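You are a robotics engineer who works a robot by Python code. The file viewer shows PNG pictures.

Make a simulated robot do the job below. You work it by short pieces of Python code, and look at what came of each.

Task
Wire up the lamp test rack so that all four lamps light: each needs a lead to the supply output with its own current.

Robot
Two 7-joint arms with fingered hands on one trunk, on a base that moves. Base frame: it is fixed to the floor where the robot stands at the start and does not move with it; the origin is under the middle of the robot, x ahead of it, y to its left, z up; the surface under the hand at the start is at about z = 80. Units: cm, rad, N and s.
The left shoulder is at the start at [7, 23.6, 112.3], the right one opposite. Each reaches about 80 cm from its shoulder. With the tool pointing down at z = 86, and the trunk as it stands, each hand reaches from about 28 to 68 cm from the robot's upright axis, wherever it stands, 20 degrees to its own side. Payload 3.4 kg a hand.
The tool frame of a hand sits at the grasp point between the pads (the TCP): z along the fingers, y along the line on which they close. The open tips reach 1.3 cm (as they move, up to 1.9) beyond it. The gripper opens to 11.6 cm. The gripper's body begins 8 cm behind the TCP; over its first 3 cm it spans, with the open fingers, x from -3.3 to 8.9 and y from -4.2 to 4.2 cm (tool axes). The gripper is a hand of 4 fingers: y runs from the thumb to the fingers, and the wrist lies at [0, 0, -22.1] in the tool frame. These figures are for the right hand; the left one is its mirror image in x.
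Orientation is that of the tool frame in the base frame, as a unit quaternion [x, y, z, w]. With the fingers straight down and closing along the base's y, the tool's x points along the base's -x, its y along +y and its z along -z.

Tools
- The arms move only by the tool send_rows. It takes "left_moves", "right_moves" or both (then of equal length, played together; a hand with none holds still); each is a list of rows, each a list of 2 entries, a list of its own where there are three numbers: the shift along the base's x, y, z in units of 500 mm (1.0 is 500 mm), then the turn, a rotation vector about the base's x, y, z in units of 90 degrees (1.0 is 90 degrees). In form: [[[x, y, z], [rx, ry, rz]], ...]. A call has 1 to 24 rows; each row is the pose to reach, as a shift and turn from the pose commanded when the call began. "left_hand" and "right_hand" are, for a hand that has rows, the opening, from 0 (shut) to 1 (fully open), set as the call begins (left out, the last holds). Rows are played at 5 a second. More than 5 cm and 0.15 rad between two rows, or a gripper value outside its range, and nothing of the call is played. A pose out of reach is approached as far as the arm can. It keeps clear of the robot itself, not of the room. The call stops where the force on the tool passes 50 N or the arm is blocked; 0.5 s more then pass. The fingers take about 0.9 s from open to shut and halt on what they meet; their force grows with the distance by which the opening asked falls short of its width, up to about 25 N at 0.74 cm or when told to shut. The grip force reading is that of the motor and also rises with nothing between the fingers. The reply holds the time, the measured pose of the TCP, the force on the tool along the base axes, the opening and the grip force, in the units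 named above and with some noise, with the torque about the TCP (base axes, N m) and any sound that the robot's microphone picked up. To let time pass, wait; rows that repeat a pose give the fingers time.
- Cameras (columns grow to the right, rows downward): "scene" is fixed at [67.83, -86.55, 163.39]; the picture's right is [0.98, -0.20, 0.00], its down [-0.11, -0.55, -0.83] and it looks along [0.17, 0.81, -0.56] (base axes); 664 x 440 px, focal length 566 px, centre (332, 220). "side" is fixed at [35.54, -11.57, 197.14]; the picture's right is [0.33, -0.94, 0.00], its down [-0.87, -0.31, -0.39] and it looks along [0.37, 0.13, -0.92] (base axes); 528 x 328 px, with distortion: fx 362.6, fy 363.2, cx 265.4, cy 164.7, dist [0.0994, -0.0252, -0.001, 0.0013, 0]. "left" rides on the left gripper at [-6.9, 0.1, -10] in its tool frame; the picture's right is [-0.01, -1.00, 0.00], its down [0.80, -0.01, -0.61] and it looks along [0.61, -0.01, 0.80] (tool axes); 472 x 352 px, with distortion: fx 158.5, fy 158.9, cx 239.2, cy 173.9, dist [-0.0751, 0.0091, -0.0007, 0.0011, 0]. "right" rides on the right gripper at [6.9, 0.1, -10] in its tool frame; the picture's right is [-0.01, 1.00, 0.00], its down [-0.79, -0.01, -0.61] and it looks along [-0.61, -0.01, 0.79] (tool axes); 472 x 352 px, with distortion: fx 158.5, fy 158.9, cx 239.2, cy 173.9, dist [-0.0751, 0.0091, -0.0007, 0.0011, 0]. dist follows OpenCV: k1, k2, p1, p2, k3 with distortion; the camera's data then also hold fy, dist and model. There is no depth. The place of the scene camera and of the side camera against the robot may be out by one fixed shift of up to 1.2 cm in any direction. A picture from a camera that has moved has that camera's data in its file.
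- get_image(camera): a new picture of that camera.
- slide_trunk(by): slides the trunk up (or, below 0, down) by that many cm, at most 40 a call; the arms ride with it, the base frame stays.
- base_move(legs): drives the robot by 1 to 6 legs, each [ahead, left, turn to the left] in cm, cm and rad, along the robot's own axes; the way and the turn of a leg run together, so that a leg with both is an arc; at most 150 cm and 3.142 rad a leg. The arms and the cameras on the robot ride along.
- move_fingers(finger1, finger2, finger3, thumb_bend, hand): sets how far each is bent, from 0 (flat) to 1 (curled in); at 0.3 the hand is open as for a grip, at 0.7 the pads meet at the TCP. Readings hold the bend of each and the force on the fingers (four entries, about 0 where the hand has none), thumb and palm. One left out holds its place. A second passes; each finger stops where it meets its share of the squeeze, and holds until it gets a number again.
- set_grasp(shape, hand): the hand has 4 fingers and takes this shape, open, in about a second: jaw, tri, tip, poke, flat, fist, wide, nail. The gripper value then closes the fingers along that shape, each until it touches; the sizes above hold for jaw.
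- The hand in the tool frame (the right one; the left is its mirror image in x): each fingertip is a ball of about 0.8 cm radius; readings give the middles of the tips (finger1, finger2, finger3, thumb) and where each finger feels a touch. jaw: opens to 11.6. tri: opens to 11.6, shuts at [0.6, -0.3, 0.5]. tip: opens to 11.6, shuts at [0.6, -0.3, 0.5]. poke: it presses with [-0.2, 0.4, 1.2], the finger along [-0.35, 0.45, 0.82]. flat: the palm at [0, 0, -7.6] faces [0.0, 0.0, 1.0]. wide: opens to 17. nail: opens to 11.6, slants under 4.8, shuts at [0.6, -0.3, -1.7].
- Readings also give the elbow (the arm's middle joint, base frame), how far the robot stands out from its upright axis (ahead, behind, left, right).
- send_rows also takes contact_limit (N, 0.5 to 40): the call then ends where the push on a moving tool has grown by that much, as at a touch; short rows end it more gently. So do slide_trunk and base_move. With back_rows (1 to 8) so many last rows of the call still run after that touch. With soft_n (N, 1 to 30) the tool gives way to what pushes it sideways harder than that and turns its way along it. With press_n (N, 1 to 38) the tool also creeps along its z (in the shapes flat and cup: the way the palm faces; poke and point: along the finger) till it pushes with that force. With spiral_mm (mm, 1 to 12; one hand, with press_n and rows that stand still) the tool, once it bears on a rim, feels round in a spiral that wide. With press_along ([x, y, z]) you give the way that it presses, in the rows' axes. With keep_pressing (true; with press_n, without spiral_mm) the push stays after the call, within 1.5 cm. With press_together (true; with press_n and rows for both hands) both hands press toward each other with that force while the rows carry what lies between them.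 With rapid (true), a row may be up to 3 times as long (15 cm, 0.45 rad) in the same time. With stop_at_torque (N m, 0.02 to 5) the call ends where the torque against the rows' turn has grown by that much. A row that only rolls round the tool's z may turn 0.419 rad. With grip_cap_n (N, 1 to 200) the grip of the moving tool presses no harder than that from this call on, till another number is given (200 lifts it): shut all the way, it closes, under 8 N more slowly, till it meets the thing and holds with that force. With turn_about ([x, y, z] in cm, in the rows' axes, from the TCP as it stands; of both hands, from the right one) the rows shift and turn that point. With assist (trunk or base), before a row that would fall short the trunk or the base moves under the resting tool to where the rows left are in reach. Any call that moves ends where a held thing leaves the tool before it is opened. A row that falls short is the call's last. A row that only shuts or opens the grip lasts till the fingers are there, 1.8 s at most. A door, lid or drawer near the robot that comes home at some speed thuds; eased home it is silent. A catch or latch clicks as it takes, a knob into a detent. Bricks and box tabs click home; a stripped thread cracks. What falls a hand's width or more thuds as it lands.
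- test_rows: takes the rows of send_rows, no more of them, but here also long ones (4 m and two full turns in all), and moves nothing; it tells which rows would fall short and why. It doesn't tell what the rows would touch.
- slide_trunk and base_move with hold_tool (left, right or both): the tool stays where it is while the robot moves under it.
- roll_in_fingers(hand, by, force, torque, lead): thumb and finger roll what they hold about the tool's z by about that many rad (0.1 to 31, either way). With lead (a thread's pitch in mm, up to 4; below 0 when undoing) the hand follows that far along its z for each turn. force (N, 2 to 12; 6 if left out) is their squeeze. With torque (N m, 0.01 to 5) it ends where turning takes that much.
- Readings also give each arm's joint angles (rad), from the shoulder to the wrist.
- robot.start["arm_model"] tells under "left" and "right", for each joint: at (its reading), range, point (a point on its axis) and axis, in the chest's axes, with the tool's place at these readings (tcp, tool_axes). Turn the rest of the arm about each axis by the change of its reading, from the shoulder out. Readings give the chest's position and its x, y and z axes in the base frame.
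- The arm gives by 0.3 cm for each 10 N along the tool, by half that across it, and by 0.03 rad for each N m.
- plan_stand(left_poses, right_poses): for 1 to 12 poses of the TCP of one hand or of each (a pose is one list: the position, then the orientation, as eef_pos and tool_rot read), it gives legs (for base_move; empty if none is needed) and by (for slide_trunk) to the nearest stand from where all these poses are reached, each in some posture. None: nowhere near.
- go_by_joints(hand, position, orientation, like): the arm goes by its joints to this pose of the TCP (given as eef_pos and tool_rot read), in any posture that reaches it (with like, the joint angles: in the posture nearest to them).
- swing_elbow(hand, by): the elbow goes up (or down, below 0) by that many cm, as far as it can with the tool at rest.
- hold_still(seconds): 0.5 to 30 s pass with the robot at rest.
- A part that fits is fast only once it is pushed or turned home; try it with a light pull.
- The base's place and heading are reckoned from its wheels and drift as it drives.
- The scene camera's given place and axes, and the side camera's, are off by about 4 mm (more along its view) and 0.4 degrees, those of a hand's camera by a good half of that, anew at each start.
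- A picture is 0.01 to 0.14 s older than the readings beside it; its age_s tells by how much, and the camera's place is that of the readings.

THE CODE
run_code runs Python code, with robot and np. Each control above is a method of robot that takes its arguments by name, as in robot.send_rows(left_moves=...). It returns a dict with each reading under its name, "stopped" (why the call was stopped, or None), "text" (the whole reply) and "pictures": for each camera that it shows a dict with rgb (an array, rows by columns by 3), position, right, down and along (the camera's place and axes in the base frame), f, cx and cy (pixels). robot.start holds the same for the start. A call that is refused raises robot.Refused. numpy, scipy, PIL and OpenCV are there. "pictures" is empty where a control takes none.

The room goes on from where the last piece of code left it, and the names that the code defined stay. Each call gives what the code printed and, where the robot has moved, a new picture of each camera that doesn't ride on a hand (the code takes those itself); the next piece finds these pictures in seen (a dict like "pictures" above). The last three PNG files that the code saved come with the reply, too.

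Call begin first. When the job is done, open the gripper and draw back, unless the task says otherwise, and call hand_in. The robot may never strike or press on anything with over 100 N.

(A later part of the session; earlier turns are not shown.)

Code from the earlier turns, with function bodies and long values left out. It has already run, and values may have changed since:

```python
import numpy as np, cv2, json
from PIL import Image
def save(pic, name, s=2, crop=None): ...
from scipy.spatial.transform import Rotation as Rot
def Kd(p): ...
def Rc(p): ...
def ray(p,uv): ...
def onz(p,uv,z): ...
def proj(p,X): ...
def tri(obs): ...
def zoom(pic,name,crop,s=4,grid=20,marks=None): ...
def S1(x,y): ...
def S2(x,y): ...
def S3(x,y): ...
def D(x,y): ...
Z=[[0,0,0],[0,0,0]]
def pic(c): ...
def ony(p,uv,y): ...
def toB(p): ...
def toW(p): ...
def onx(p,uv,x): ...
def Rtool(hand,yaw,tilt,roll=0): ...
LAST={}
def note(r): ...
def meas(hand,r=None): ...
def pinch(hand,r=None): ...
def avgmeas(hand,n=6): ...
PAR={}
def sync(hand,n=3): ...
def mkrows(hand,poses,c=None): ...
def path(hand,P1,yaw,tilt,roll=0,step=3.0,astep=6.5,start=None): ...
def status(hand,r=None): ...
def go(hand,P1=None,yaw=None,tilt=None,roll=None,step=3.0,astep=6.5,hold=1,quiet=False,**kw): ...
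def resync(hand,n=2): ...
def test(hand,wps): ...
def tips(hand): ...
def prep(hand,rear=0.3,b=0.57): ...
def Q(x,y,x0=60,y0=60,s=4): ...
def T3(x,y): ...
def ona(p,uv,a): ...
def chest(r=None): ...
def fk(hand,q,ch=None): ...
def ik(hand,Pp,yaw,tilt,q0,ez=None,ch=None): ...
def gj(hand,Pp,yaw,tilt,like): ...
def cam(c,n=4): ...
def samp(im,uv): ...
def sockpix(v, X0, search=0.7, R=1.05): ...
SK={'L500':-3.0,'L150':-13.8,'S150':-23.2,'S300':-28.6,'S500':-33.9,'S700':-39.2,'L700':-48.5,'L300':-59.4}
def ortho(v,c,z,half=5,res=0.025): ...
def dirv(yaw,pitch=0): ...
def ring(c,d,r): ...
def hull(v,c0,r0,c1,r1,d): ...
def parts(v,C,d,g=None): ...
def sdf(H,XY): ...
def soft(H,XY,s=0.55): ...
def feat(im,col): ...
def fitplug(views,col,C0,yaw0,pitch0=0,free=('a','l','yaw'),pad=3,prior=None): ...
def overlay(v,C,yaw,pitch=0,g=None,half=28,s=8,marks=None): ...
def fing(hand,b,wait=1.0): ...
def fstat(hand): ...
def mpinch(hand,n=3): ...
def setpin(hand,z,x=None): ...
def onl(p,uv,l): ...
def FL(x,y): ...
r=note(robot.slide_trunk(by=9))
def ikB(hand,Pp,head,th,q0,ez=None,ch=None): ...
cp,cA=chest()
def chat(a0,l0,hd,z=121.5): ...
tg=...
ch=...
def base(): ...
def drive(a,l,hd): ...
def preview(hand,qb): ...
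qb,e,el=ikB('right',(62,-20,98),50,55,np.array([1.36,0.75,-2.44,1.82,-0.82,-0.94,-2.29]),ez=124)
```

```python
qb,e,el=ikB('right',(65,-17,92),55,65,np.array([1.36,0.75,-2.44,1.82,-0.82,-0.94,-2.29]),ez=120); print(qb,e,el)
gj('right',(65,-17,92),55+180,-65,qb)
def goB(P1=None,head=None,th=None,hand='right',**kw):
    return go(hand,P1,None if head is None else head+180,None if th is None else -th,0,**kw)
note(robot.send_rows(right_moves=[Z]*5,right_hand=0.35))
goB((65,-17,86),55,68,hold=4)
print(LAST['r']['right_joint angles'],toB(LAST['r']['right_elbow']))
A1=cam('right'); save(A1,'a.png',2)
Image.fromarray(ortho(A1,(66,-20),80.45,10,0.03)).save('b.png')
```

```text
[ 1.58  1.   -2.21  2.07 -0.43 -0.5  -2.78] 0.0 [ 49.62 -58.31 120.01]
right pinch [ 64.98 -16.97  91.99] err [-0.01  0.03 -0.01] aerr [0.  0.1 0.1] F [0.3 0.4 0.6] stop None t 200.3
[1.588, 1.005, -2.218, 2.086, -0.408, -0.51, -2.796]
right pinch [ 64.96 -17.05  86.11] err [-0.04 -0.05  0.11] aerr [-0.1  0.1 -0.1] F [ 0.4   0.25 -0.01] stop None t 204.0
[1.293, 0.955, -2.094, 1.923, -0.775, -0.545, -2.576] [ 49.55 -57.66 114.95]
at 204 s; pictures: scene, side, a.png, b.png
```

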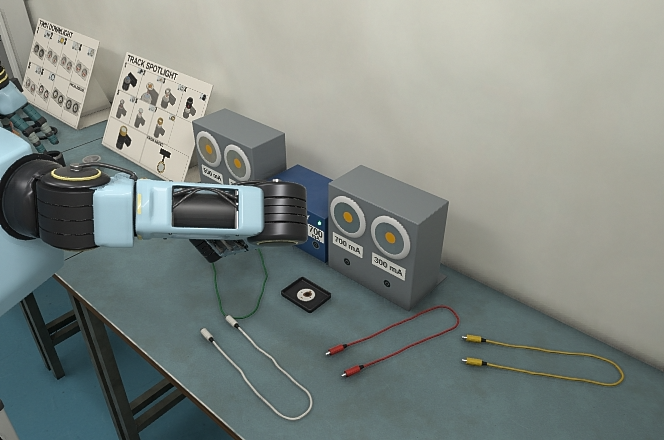

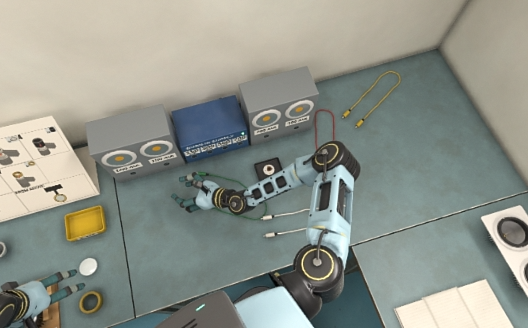

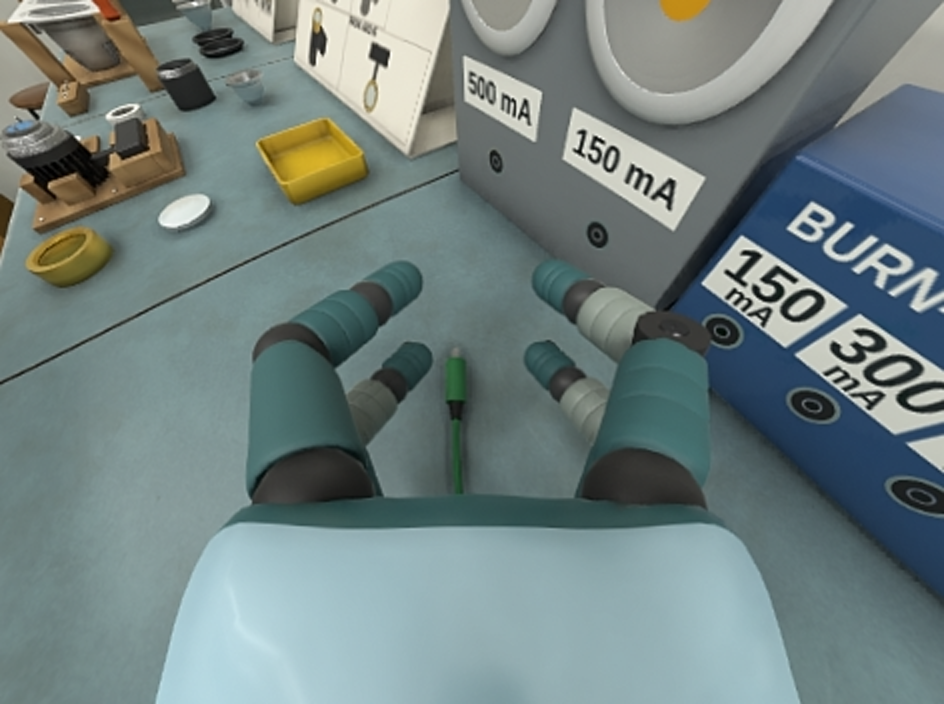

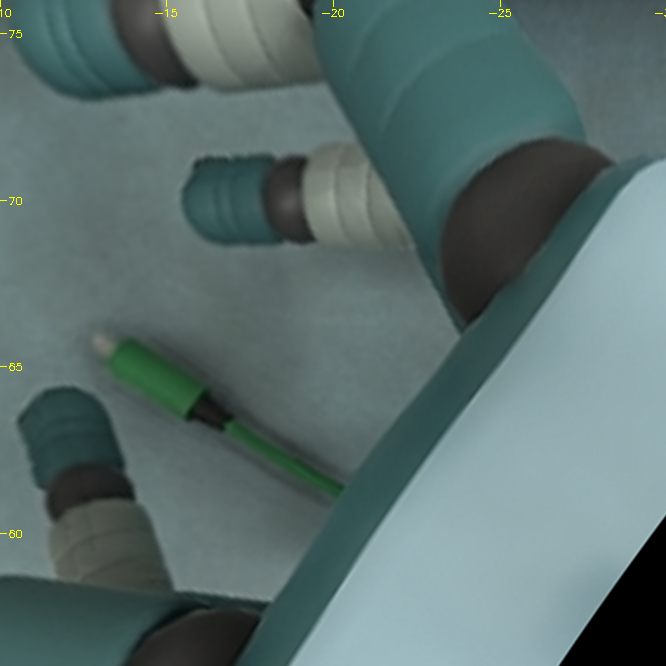

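```python
C,yw,pt,q=fitplug([A1],'green',(64.6,-14.8,80.55),56)
goB(C-dirv(yw)*0.6+[0,0,2.2],yw,70,hold=3)
note(robot.send_rows(right_moves=[Z]*5,right_hand=0.22))
A2=cam('right')
C,yw,pt,q=fitplug([A1,A2],'green',C,yw,free=('a','l','z','yaw'))
C,yw,pt,q=fitplug([A2],'green',(C[0],C[1],80.55),yw)
def correct(hand,target,n=2):
    m,R=mpinch(hand,n); d=np.array(target)-m
    go(hand,PAR[hand][0]+d,hold=2,quiet=True); return d
tg=C-dirv(yw)*0.6; tg[2]=81.6
print(correct('right',tg))
r=goB(PAR['right'][0]+[0,0,-1.2],yw,step=0.1,hold=0,contact_limit=2.0); fstat('right'); print(tips('right'))
A3=cam('right')
Image.fromarray(np.hstack([overlay(v,C,yw,0,half=36) for v in (A2,A3)])).save('b.png')
```

```text
{'a': 64.52, 'l': -14.87, 'yaw': 55.92} rms 0.085
right pinch [ 64.17 -15.37  82.83] err [-0.   -0.01  0.08] aerr [-0.   0.3 -0.3] F [ 0.44  0.57 -0.26] stop None t 205.1
{'a': 64.54, 'l': -14.88, 'z': 80.67, 'yaw': 56.1} rms 0.083
{'a': 64.59, 'l': -14.83, 'yaw': 56.36} rms 0.074
[ 0.08  0.04 -1.23]
right pinch [ 64.24 -15.28  80.77] err [-0.01  0.05  0.46] aerr [-0.1  0.3 -0.3] F [-0.06  0.42  0.1 ] stop stopped in row 12 (right hand): the force on the tool changed by as much as was asked; the commanded pose now lies on the row's line, as far along as the tool got t 211.7
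['time_s: 211.7', "right joints allow a turn about the tool's z of: [6.283, -0.873]", "stopped in row 12 (right hand): the force on the tool changed by as much as was asked; the commanded pose now lies on the row's line, as far along as the tool got"]
tips [-1.92  2.07  0.62 -1.88 -2.12  0.49] bend [0.61, 0.61, 0.61, 0.62] ff [0.1, 1.1, 0.2, 0.1, 0.1, 0.0] touch [None, [-2.37, 2.22, 1.19], None, None] F [-0.1  -0.38  1.54]
[[ 1.92  2.13  0.59]
 [-1.92  2.07  0.62]
 [-1.88 -2.12  0.49]
 [ 1.94 -1.96  0.53]]
at 213 s; pictures: scene, side, b.png
```

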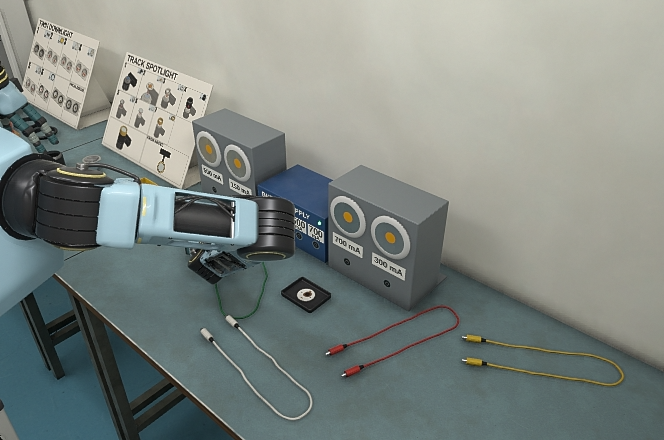

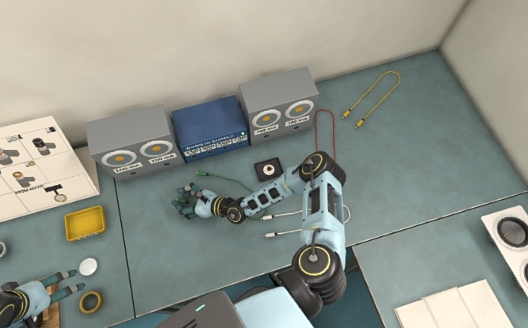

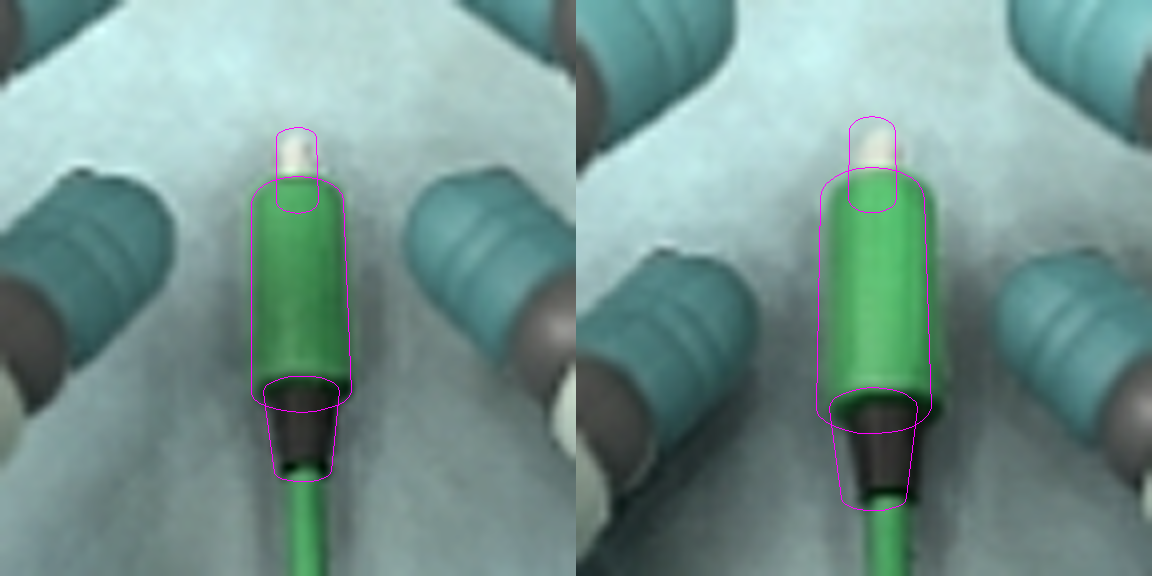

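```python
goB(PAR['right'][0]+[0,0,0.2],yw,72,hold=1)
tg=C-dirv(yw)*0.97+dirv(yw-90)*0.05; tg[2]=80.83
print(correct('right',tg)); fstat('right'); print(mpinch('right')[0],tg)
A3=cam('right',2)
r=note(robot.send_rows(right_moves=[Z]*8,right_hand=0.0,grip_cap_n=200)); fstat('right'); print(r['right_finger_force'])
go('right',PAR['right'][0]+[0,0,2],step=0.5,hold=3); fstat('right')
A4=cam('right')
Image.fromarray(np.hstack([zoom(v,None,(195,120,285,220),6) for v in (A3,A4)])).save('b.png')
```

```text
right pinch [ 64.38 -15.15  81.03] err [0.07 0.11 0.07] aerr [-0.  -0.3  0.3] F [-0.5 -0.5  0.1] stop None t 213.6
[-0.27 -0.5  -0.2 ]
tips [-1.92  2.07  0.62 -1.88 -2.12  0.49] bend [0.61, 0.61, 0.61, 0.62] ff [0.0, 0.0, 0.1, 0.0, 0.0, 0.1] touch None F [0.24 0.02 0.21]
[ 63.84 -15.76  80.81] [ 64.09 -15.67  80.83]
tips [-1.92  1.2   0.42 -1.85 -1.02  0.47] bend [0.71, 0.67, 0.69, 0.72] ff [0.0, 21.7, 22.1, 0.1, 0.0, 0.0] touch [None, [-1.99, 0.7, 0.49], [-1.9, -0.45, 0.43], None] F [0.36 0.29 0.71]
24.7
right pinch [ 63.97 -15.76  82.79] err [-0.08  0.01  0.03] aerr [-0.1 -0.3  0.1] F [-0.05  0.22 -0.05] stop None t 221.2
tips [-1.92  1.2   0.42 -1.85 -1.02  0.47] bend [0.71, 0.67, 0.69, 0.72] ff [0.0, 21.3, 21.4, 0.0, 0.0, 0.1] touch [None, [-2.01, 0.74, 0.46], [-2.03, -0.57, 0.58], None] F [-0.05  0.22 -0.05]
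at 221 s; pictures: scene, side, b.png
```

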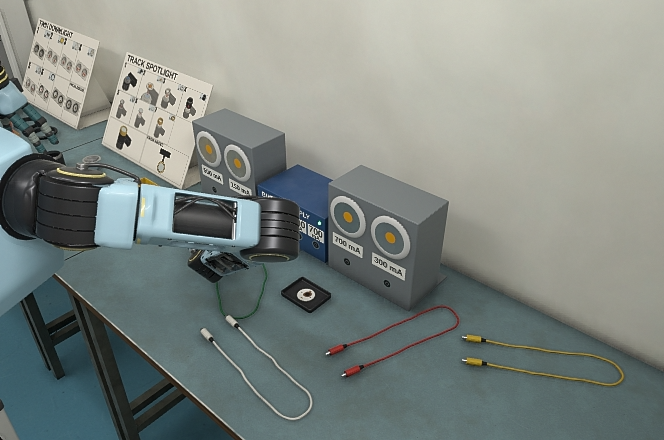

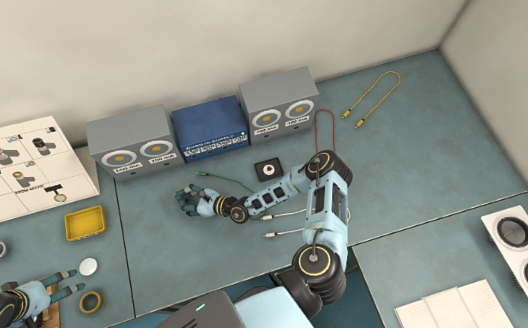

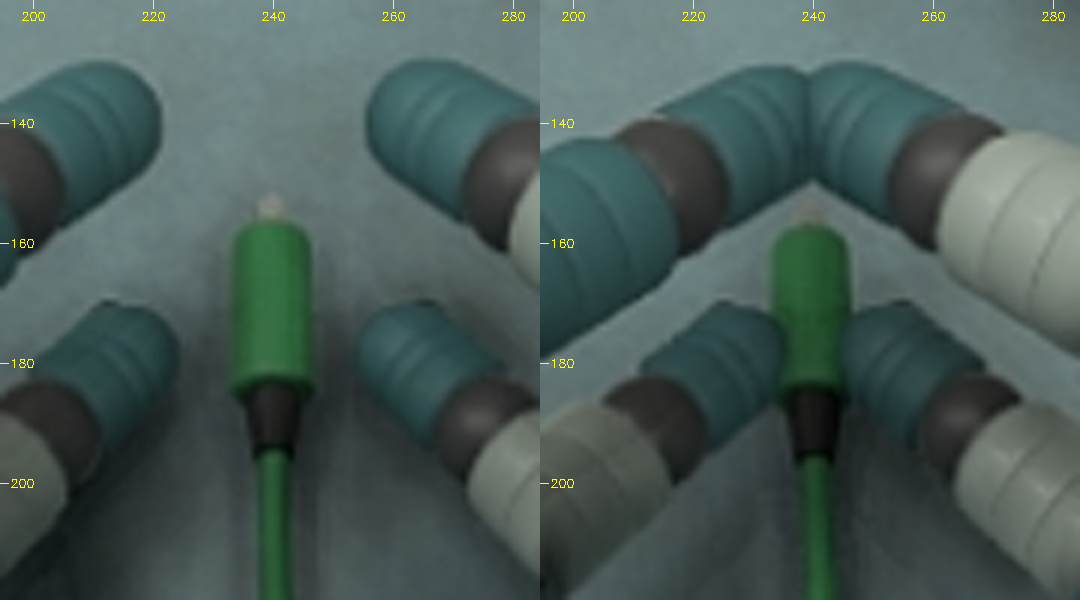

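```python
goB((66,-14.5,85),30,72)
goB((69,-13.7,84.7),0,72,hold=4); print(LAST['r']['right_joint angles'],toB(LAST['r']['right_elbow']))
D1=cam('right')
goB((72,-13.7,84.7),0,72,step=1,hold=4); fstat('right')
D2=cam('right')
m,R=mpinch('right')
C,yw,pt,q=fitplug([D2],'green',m+[0.8,0,-0.2],0,free=('a','l','yaw'))
print('pinch',m,'plug rel',C-m)
for k in ('L150','L500','S150','S300'):
    print(k,sockpix(A1,np.array([77,SK[k],84.45]))[1:])
Image.fromarray(np.hstack([zoom(v,None,(190,70,290,210),6) for v in (D1,D2)])).save('b.png'); save(D2,'a.png',2)
```

```text
right pinch [ 65.72 -14.53  84.86] err [-0.28 -0.03 -0.14] aerr [ 0.  -0.1  0.3] F [-0.08  1.06  0.6 ] stop None t 222.8
right pinch [ 68.95 -13.81  84.67] err [-0.05 -0.1  -0.03] aerr [-0.3 -0.1  0. ] F [-0.07 -0.13  0.21] stop None t 225.5
[0.948, 0.325, -1.723, 1.504, -0.271, -1.574, -2.777] [ 48.86 -41.98 105.27]
right pinch [ 71.94 -13.78  84.7 ] err [-0.06 -0.07 -0.  ] aerr [-0.3 -0.1  0. ] F [ 0.36  0.01 -0.39] stop None t 227.0
tips [-1.94  0.6   0.21 -1.99 -0.41  0.17] bend [0.71, 0.72, 0.73, 0.72] ff [0.1, 0.0, 0.0, 0.0, 0.0, 0.1] touch None F [ 0.36  0.01 -0.39]
{'a': 71.93, 'l': -13.88, 'yaw': 0.0} rms 0.513
pinch [ 71.93 -13.79  84.69] plug rel [ 0.01 -0.1  -0.2 ]
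L150 (array([ 77.  , -13.04,  84.22]), np.float64(0.02))
L500 (array([77.  , -2.35, 83.62]), np.float64(0.62))
S150 (array([ 77.  , -22.34,  84.32]), np.float64(0.08))
S300 (array([ 77.  , -28.17,  84.7 ]), np.float64(0.77))
at 229 s; pictures: scene, side, b.png, a.png
```

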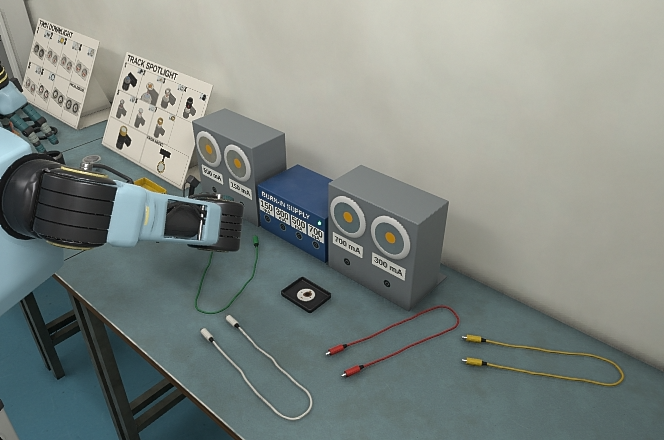

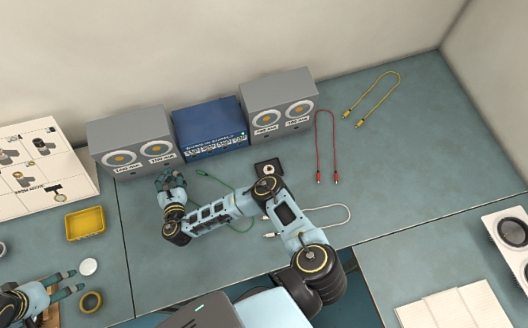

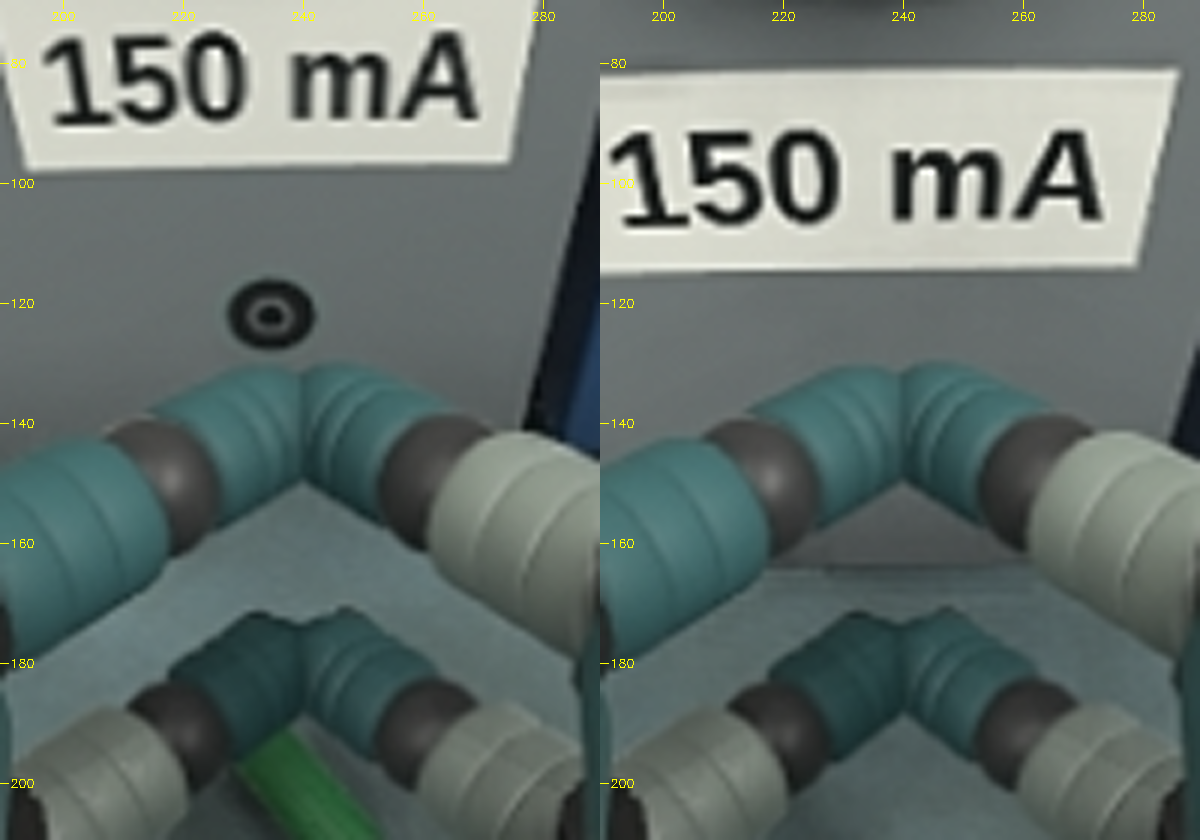

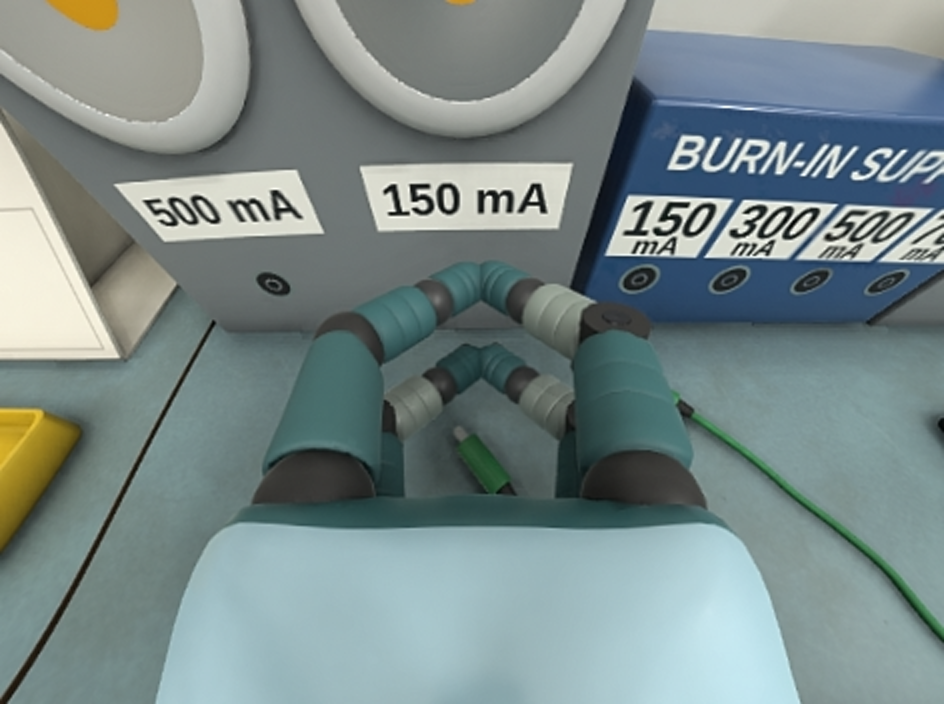

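```python
def rough(v,col,near,rad=5,z=80.6):
    # barrel centre and axis from an orthophoto
    res=0.05; im=ortho(v,near,z,rad,res); f=feat(im,col); thr={'green':22,'red':45,'yellow':50,'white':175}[col]
    m=(f>thr).astype(np.uint8); m[:20]=0;m[:,:30]=0
    mo=cv2.morphologyEx(m,cv2.MORPH_OPEN,cv2.getStructuringElement(cv2.MORPH_ELLIPSE,(15,15)))
    n,lab,st,ce=cv2.connectedComponentsWithStats(mo); out=[]
    for i in range(1,n):
        ys,xs=np.nonzero(lab==i); A=near[0]+rad-(ys+.5)*res; L=near[1]+rad-(xs+.5)*res
        w,V_=np.linalg.eigh(np.cov(np.stack([A,L]))); out.append((np.array([A.mean(),L.mean(),z]),np.degrees(np.arctan2(V_[1,1],V_[0,1]))%180,len(ys)*res*res))
    out.sort(key=lambda o:np.linalg.norm(o[0][:2]-np.array(near[:2])))
    return out
note(robot.send_rows(right_moves=[Z]*5,right_hand=0.3))
goB((67,-14,85),30,72,hold=3)
A1=cam('right'); print(rough(A1,'green',(68,-13)))
Image.fromarray(ortho(A1,(68,-14),80.6,6,0.02)).save('b.png')
```

```text
right pinch [ 66.91 -14.08  85.06] err [-0.1  -0.07  0.06] aerr [-0.2 -0.3  0.2] F [-1.01  0.77  0.37] stop None t 232.0
[(array([ 68.83, -13.63,  80.6 ]), np.float64(36.5530203887447), 3.0375)]
at 232 s; pictures: scene, side, b.png
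```

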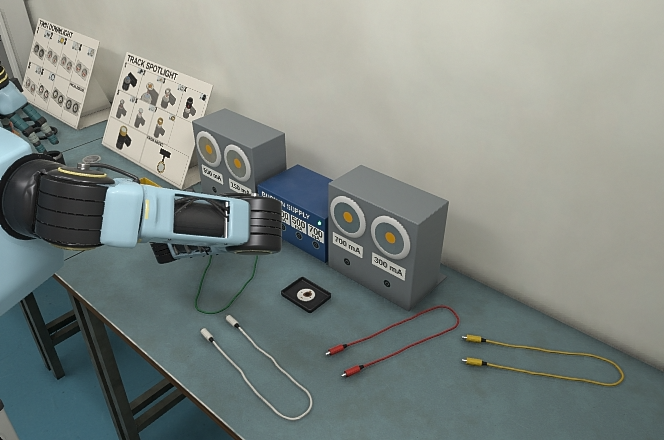

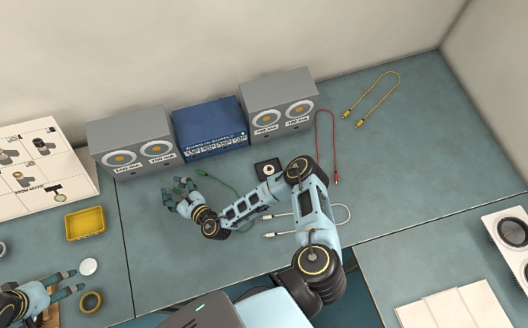

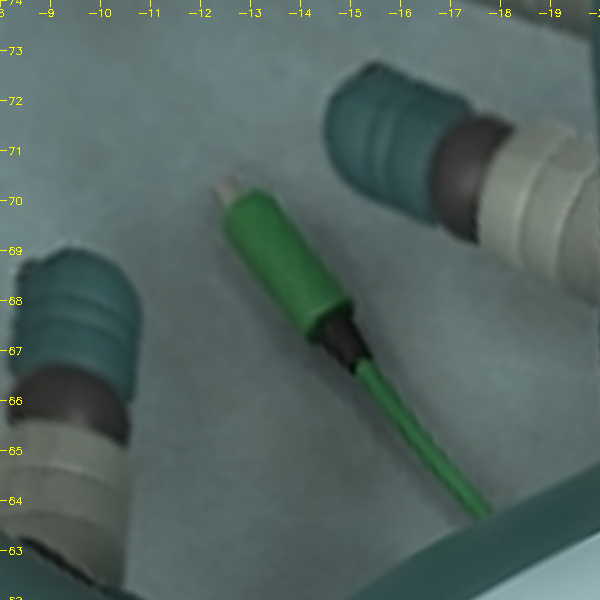

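```python
def approach(col,C0,yw0,back=0.45,th=72,op=0.22):
    goB(np.array([C0[0],C0[1],80.6])-dirv(yw0)*back+[0,0,2.2],yw0,th,hold=3,quiet=True)
    if abs(LAST['r']['right_grip_width']-op*11.6)>0.4: note(robot.send_rows(right_moves=[Z]*5,right_hand=op))
    A=cam('right')
    C,yw,pt,q=fitplug([A],col,(C0[0],C0[1],80.55),yw0)
    tg=C-dirv(yw)*back+dirv(yw-90)*0.03; tg[2]=81.2
    m,R=mpinch('right',2)
    goB(PAR['right'][0]+tg-m,yw,th,step=0.8,hold=3,quiet=True)
    A=cam('right')
    C,yw2,pt,q=fitplug([A],col,C,yw)
    tg=C-dirv(yw)*back+dirv(yw-90)*0.03; tg[2]=80.78
    m,R=mpinch('right',3)
    r=goB(PAR['right'][0]+tg-m,step=0.15,hold=2); fstat('right')
    return C,yw,A
def touchstat(n=4,dt=0.5):
    T=[];F=[]
    for i in range(n):
        r=note(robot.hold_still(seconds=dt)); t=r.get('right_touch')
        if not t or t[1] is None or t[2] is None: print('NO TOUCH',t); return False
        T.append(t[1]+t[2]);F.append(r['right_finger forces'][1:3])
    print('t',r['time_s'],'touch',np.mean(T,0),'tips',tips('right')[1:3].ravel(),'f',np.mean(F,0)); return True
C,yw,A=approach('green',(68.83,-13.63),36.5)
r=note(robot.send_rows(right_moves=[Z]*8,right_hand=0.0,grip_cap_n=10)); fstat('right')
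go('right',PAR['right'][0]+[0,0,1],step=0.5,hold=2)
ims=[]
for i in range(3):
    ok=touchstat(6,1.0); ims.append(zoom(cam('right',2),None,(210,135,270,215),6))
    if not ok: break
Image.fromarray(np.hstack(ims)).save('b.png')
```

```text
{'a': 68.67, 'l': -13.72, 'yaw': 37.36} rms 0.062
{'a': 68.58, 'l': -13.79, 'yaw': 37.42} rms 0.089
right pinch [ 68.28 -14.15  81.05] err [-0.1  -0.25  0.03] aerr [-0.2 -0.3  0. ] F [ 0.27  0.02 -0.16] stop None t 238.9
tips [-1.88  2.    0.54 -1.85 -2.01  0.58] bend [0.61, 0.61, 0.62, 0.62] ff [0.1, 0.0, 0.0, 0.1, 0.1, 0.0] touch None F [ 0.27  0.02 -0.16]
tips [-2.    1.14  0.42 -1.89 -1.11  0.41] bend [0.71, 0.68, 0.68, 0.72] ff [0.0, 9.3, 9.6, 0.1, 0.1, 0.0] touch [None, [-2.02, 0.64, 0.48], [-2.0, -0.59, 0.5], None] F [0.32 0.08 0.57]
right pinch [ 68.27 -14.06  81.81] err [-0.11 -0.15 -0.21] aerr [-0.3 -0.2  0.1] F [ 0.2  -0.01  0.18] stop None t 242.4
t 248.5 touch [-2.11  0.59  0.51 -1.98 -0.58  0.49] tips [-2.    1.14  0.42 -1.89 -1.11  0.41] f [9.02 9.38]
t 254.5 touch [-2.07  0.64  0.48 -2.02 -0.62  0.49] tips [-2.    1.14  0.42 -1.89 -1.11  0.41] f [9.02 9.38]
t 260.5 touch [-2.1   0.6   0.52 -1.97 -0.6   0.49] tips [-2.    1.14  0.42 -1.89 -1.11  0.41] f [9.03 9.43]
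at 261 s; pictures: scene, side, b.png
```

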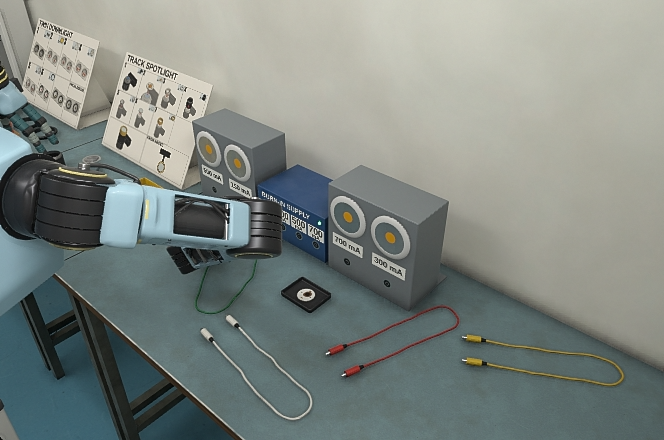

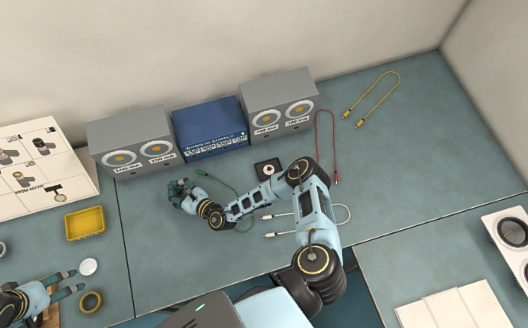

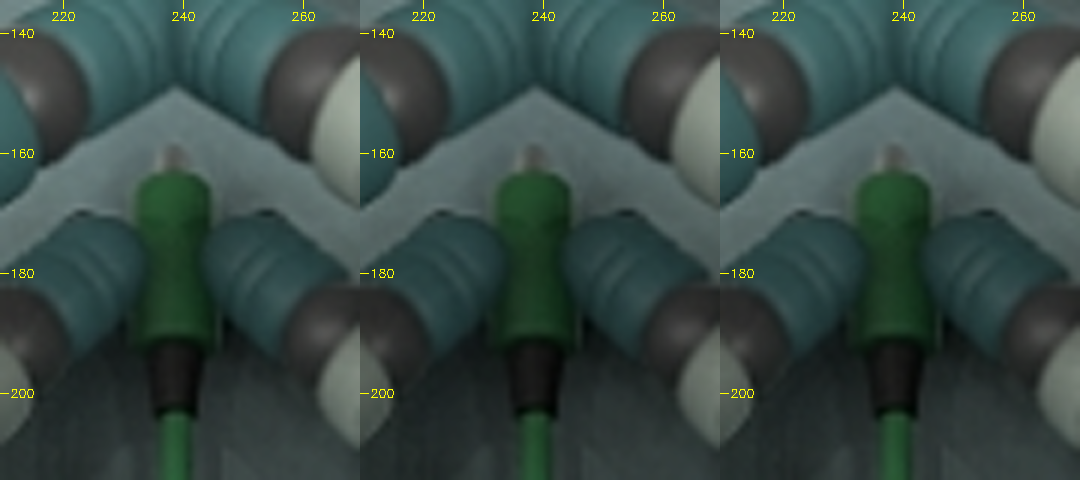

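```python
ims=[]
for p,hd in [((68.3,-14,83),25),((68.5,-13.5,84),12),((69,-13.1,84.8),0)]:
    goB(p,hd,72,step=0.6,astep=2.5,hold=2)
    ok=touchstat(3); v=cam('right',3); ims.append(zoom(v,None,(210,110,270,215),6))
    if not ok: break
D1=v
Image.fromarray(np.hstack(ims)).save('b.png')
```

```text
right pinch [ 68.13 -14.21  82.93] err [-0.18 -0.2  -0.07] aerr [-0.2 -0.3  0.1] F [ 0.24 -0.42  0.2 ] stop None t 262.4
t 263.9 touch [-2.04  0.63  0.56 -2.   -0.57  0.51] tips [-2.    1.14  0.42 -1.89 -1.11  0.41] f [8.9  9.33]
right pinch [ 68.46 -13.77  83.85] err [-0.04 -0.26 -0.15] aerr [-0.2 -0.1  0.4] F [ 0.16 -0.19  0.09] stop None t 265.6
t 267.1 touch [-2.1   0.65  0.51 -2.08 -0.57  0.47] tips [-2.    1.14  0.42 -1.89 -1.11  0.41] f [8.7  8.77]
right pinch [ 69.01 -13.27  84.74] err [ 0.01 -0.16 -0.06] aerr [-0.3 -0.1  0.5] F [ 0.34  0.04 -0.2 ] stop None t 268.9
t 270.4 touch [-2.13  0.59  0.5  -2.07 -0.58  0.51] tips [-2.    1.14  0.42 -1.89 -1.11  0.41] f [8.4 8.1]
at 270 s; pictures: scene, side, b.png
```

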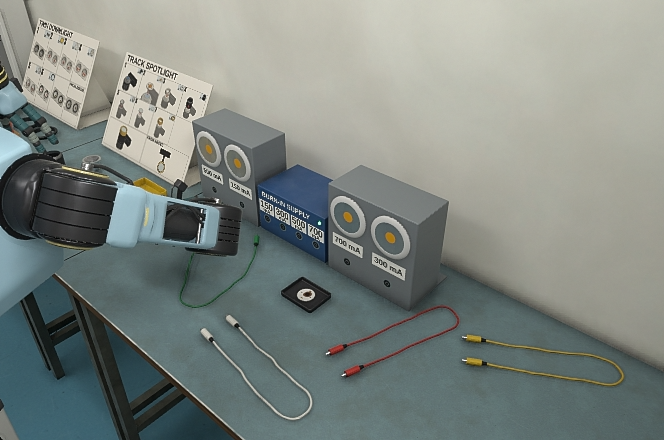

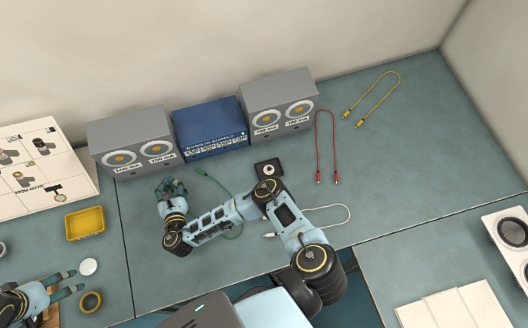

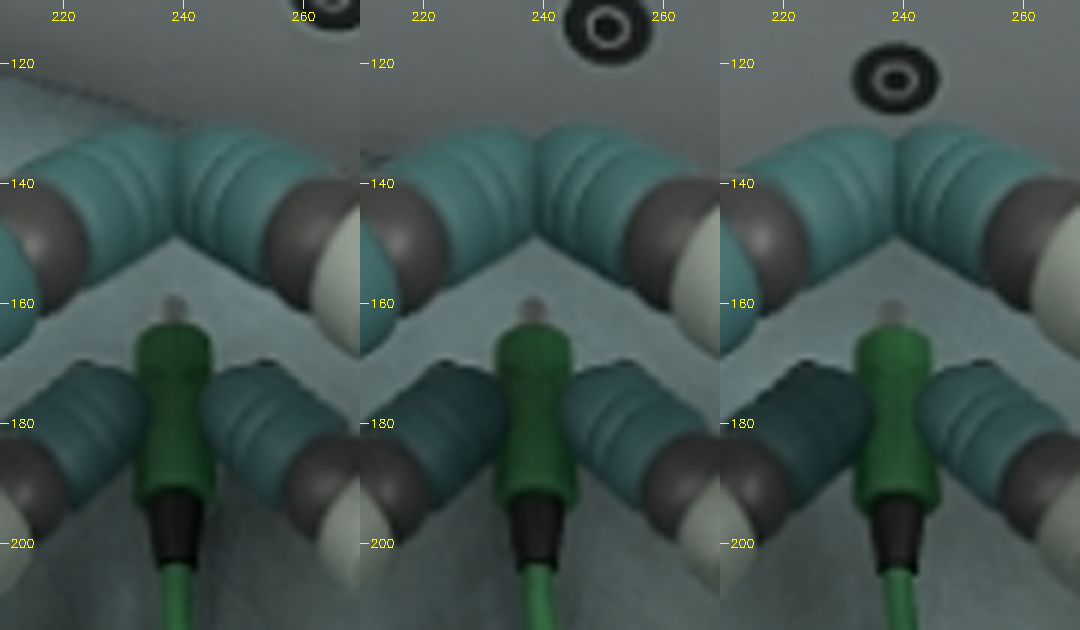

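```python
o=[]
for v in (A1,D1):
    uv,X,s=sockpix(v,np.array([77,-13.1,84.3])); print(uv,X,s)
    if s<0.15:o.append((v,uv))
for k in ('L500','S150','S300','S500'):
    for v in (D2,D1): print(k,*sockpix(v,np.array([77,SK[k]+0.6,84.3])))
print(PAR['left'],LAST['r']['left_joint angles'])
test('left',[((55,5,100),-40,25),((66,-1,88.5),-75,45)])
```

```text
[272.93 119.08] [ 77.   -13.16  84.47] 0.03
[238.8 123. ] [ 77.   -13.11  84.53] 0.02
L500 [136.4  141.93] [77.   -2.45 84.61] 0.06
L500 [149.69 124.98] [77.   -2.37 84.45] 0.05
S150 [319.21 139.28] [ 77.   -22.1   84.83] 0.04
S150 [315.45 123.14] [ 77.   -22.14  84.6 ] 0.05
S300 [364.17 139.74] [ 77.   -27.18  84.87] 0.06
S300 [356.61 124.01] [ 77.   -27.28  84.63] 0.05
S500 [404.46 145.43] [ 77.   -32.83  84.14] 0.79
S500 [400.27 121.94] [ 77.   -32.74  85.17] 0.67
(array([ 42.77,  15.11, 106.93]), np.float64(20.115854083625162), np.float64(10.07313592622268), np.float64(0.266334913382565)) [1.969, 1.274, -1.726, 2.234, 1.655, -1.58, -0.621]
5 left hand would fall short: row 5 (row 5: joint 7 at its end (1 is at the shoulder); short by 0.7 cm and 0.035 rad; another posture of the arm reaches the last pose; with assist the robot looks for a place from which the rows are in reach)
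left fingertips at the last pose, as now bent (base frame): [[47.1, 35.3, 85.9], [49.3, 33.7, 88.6], [57.4, 44.1, 88.6], [55.3, 45.7, 85.9]]
at 270 s; pictures: scene, side
```

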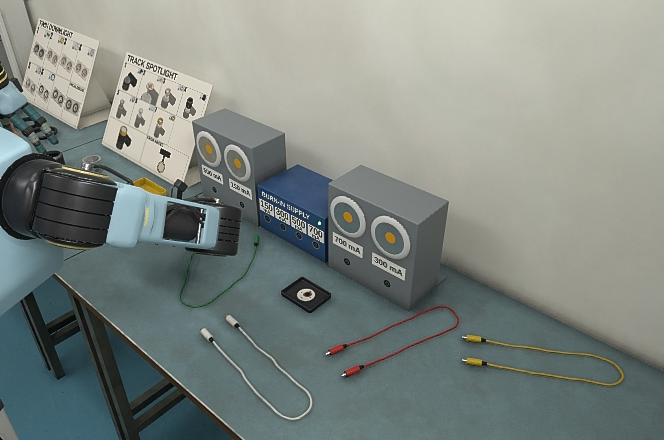

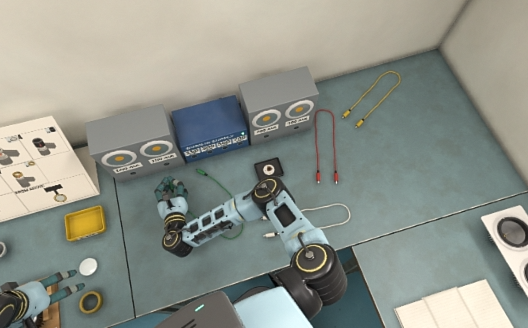

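```python
test('left',[((55,5,100),-40,25),((66,0,89),-68,42)])
go('left',(55,5,100),-40,25,0)
go('left',(66,0,89),-68,42,0,hold=3); print(LAST['r']['left_joint angles'],toB(LAST['r']['left_elbow']))
goB((73,-12.95,84.85),0,72,step=0.8,hold=3); touchstat(2)
L1=cam('left'); D2=cam('right')
def flipzoom(v,X,half=40,s=8):
    c=proj(v,X)[0]; im=zoom(v,None,(c[0]-half,c[1]-half,c[0]+half,c[1]+half),s,10); return im
Image.fromarray(np.hstack([flipzoom(L1,(75.5,-13,84.5),32,10),zoom(D2,None,(207,140,271,204),10,10)])).save('b.png'); save(L1,'a.png',2)
```

```text
5 every row is in reach
left fingertips at the last pose, as now bent (base frame): [[46.9, 35.5, 86.5], [49.3, 34.0, 89.1], [56.1, 45.3, 89.1], [53.7, 46.8, 86.5]]
left pinch [55.21  4.9  99.92] err [ 0.22 -0.1  -0.09] aerr [-0.2 -0.1 -0.3] F [-0.82  0.74  0.3 ] stop None t 274.0
left pinch [66.18  0.17 89.07] err [0.17 0.17 0.07] aerr [-0.2  0.1 -0. ] F [ 0.69  0.65 -0.34] stop None t 276.2
[1.23, 0.426, -1.508, 0.925, 2.103, -1.025, -2.896] [ 30.39  17.22 112.96]
right pinch [ 73.   -13.21  84.85] err [-0.01 -0.25 -0.  ] aerr [-0.2 -0.1  0.4] F [ 0.17  0.1  -0.35] stop None t 278.2
t 279.2 touch [-2.08  0.51  0.46 -2.1  -0.62  0.52] tips [-1.96  1.    0.32 -1.89 -1.11  0.41] f [8.25 8.1 ]
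at 279 s; pictures: scene, side, b.png, a.png
```

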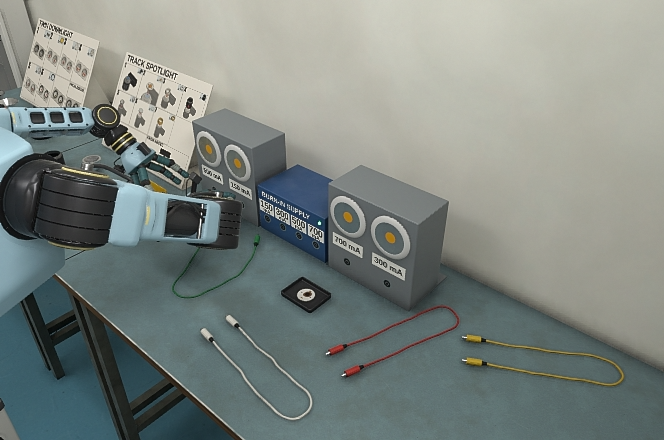

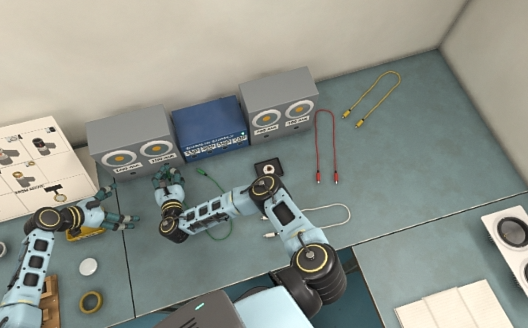

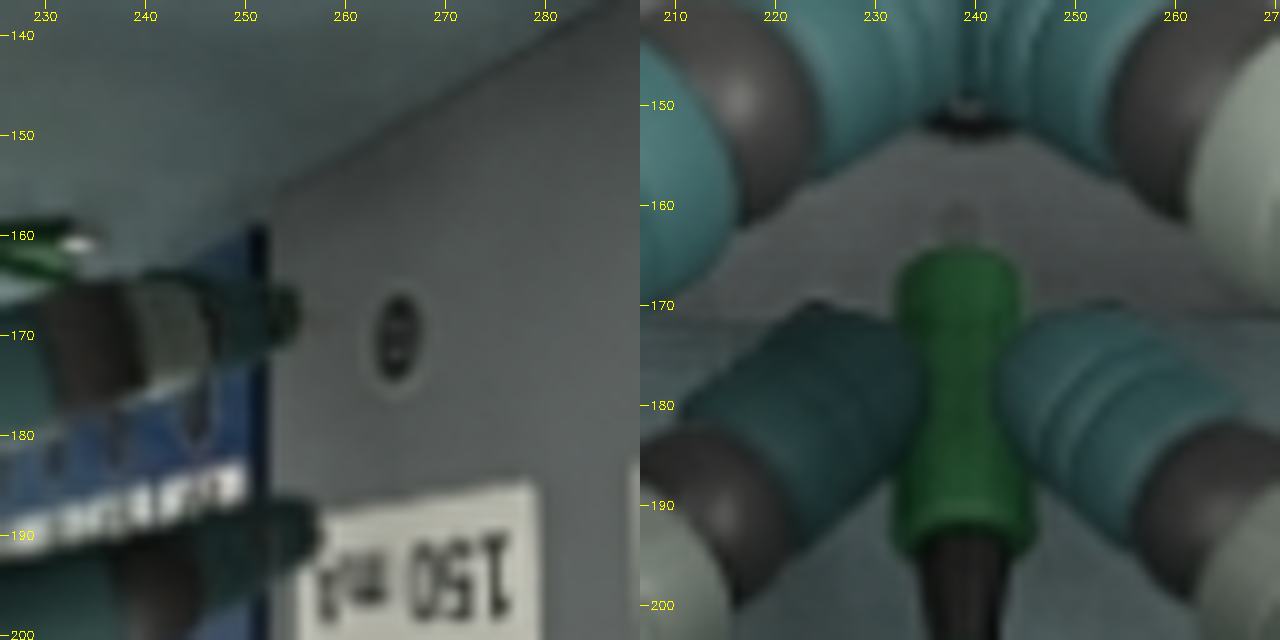

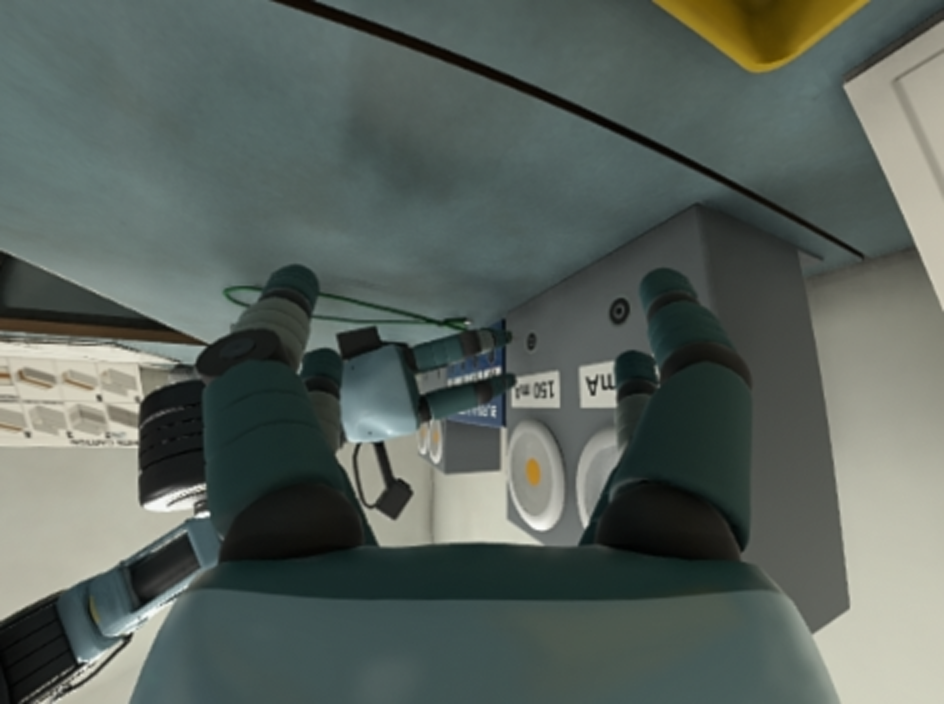

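```python
uv,X,s=sockpix(L1,onl(L1,(265.3,170.2),-13.1),search=0.2); print(uv,X,s)
print('socket via left',onl(L1,uv,-13.1),' barrel front via left',onl(L1,(253.5,168.2),-13.15))
m,R=mpinch('right',2); print('pinch',m)
C,yw,pt,q=fitplug([D2],'green',m+[0,0,-0.35],0,free=('a','l','yaw','pitch'))
print('tip',C+dirv(yw,pt)*2.35, 'tip by pixel',onz(D2,(238.4,160.7),84.5))
print('sock by right',sockpix(D1,np.array([77.3,-13.1,84.3]))[1])
im=zoom(L1,None,(240,158,275,182),24,5).astype(float); im=np.clip((im-20)*3,0,255).astype(np.uint8)
Image.fromarray(np.hstack([im,overlay(D2,C,yw,pt,half=36)])).save('b.png')
```

```text
[265.2  170.24] [ 77.13 -13.14  84.53] 0.09
socket via left [ 77.11 -13.1   84.54]  barrel front via left [ 74.58 -13.15  84.36]
pinch [ 73.01 -13.22  84.84]
{'a': 73.34, 'l': -13.03, 'yaw': 0.0, 'pitch': 0.0} rms 0.201
tip [ 75.69 -13.03  84.49] tip by pixel [ 75.66 -13.    84.5 ]
sock by right [ 77.3  -13.11  84.3 ]
at 280 s; pictures: scene, side, b.png
```

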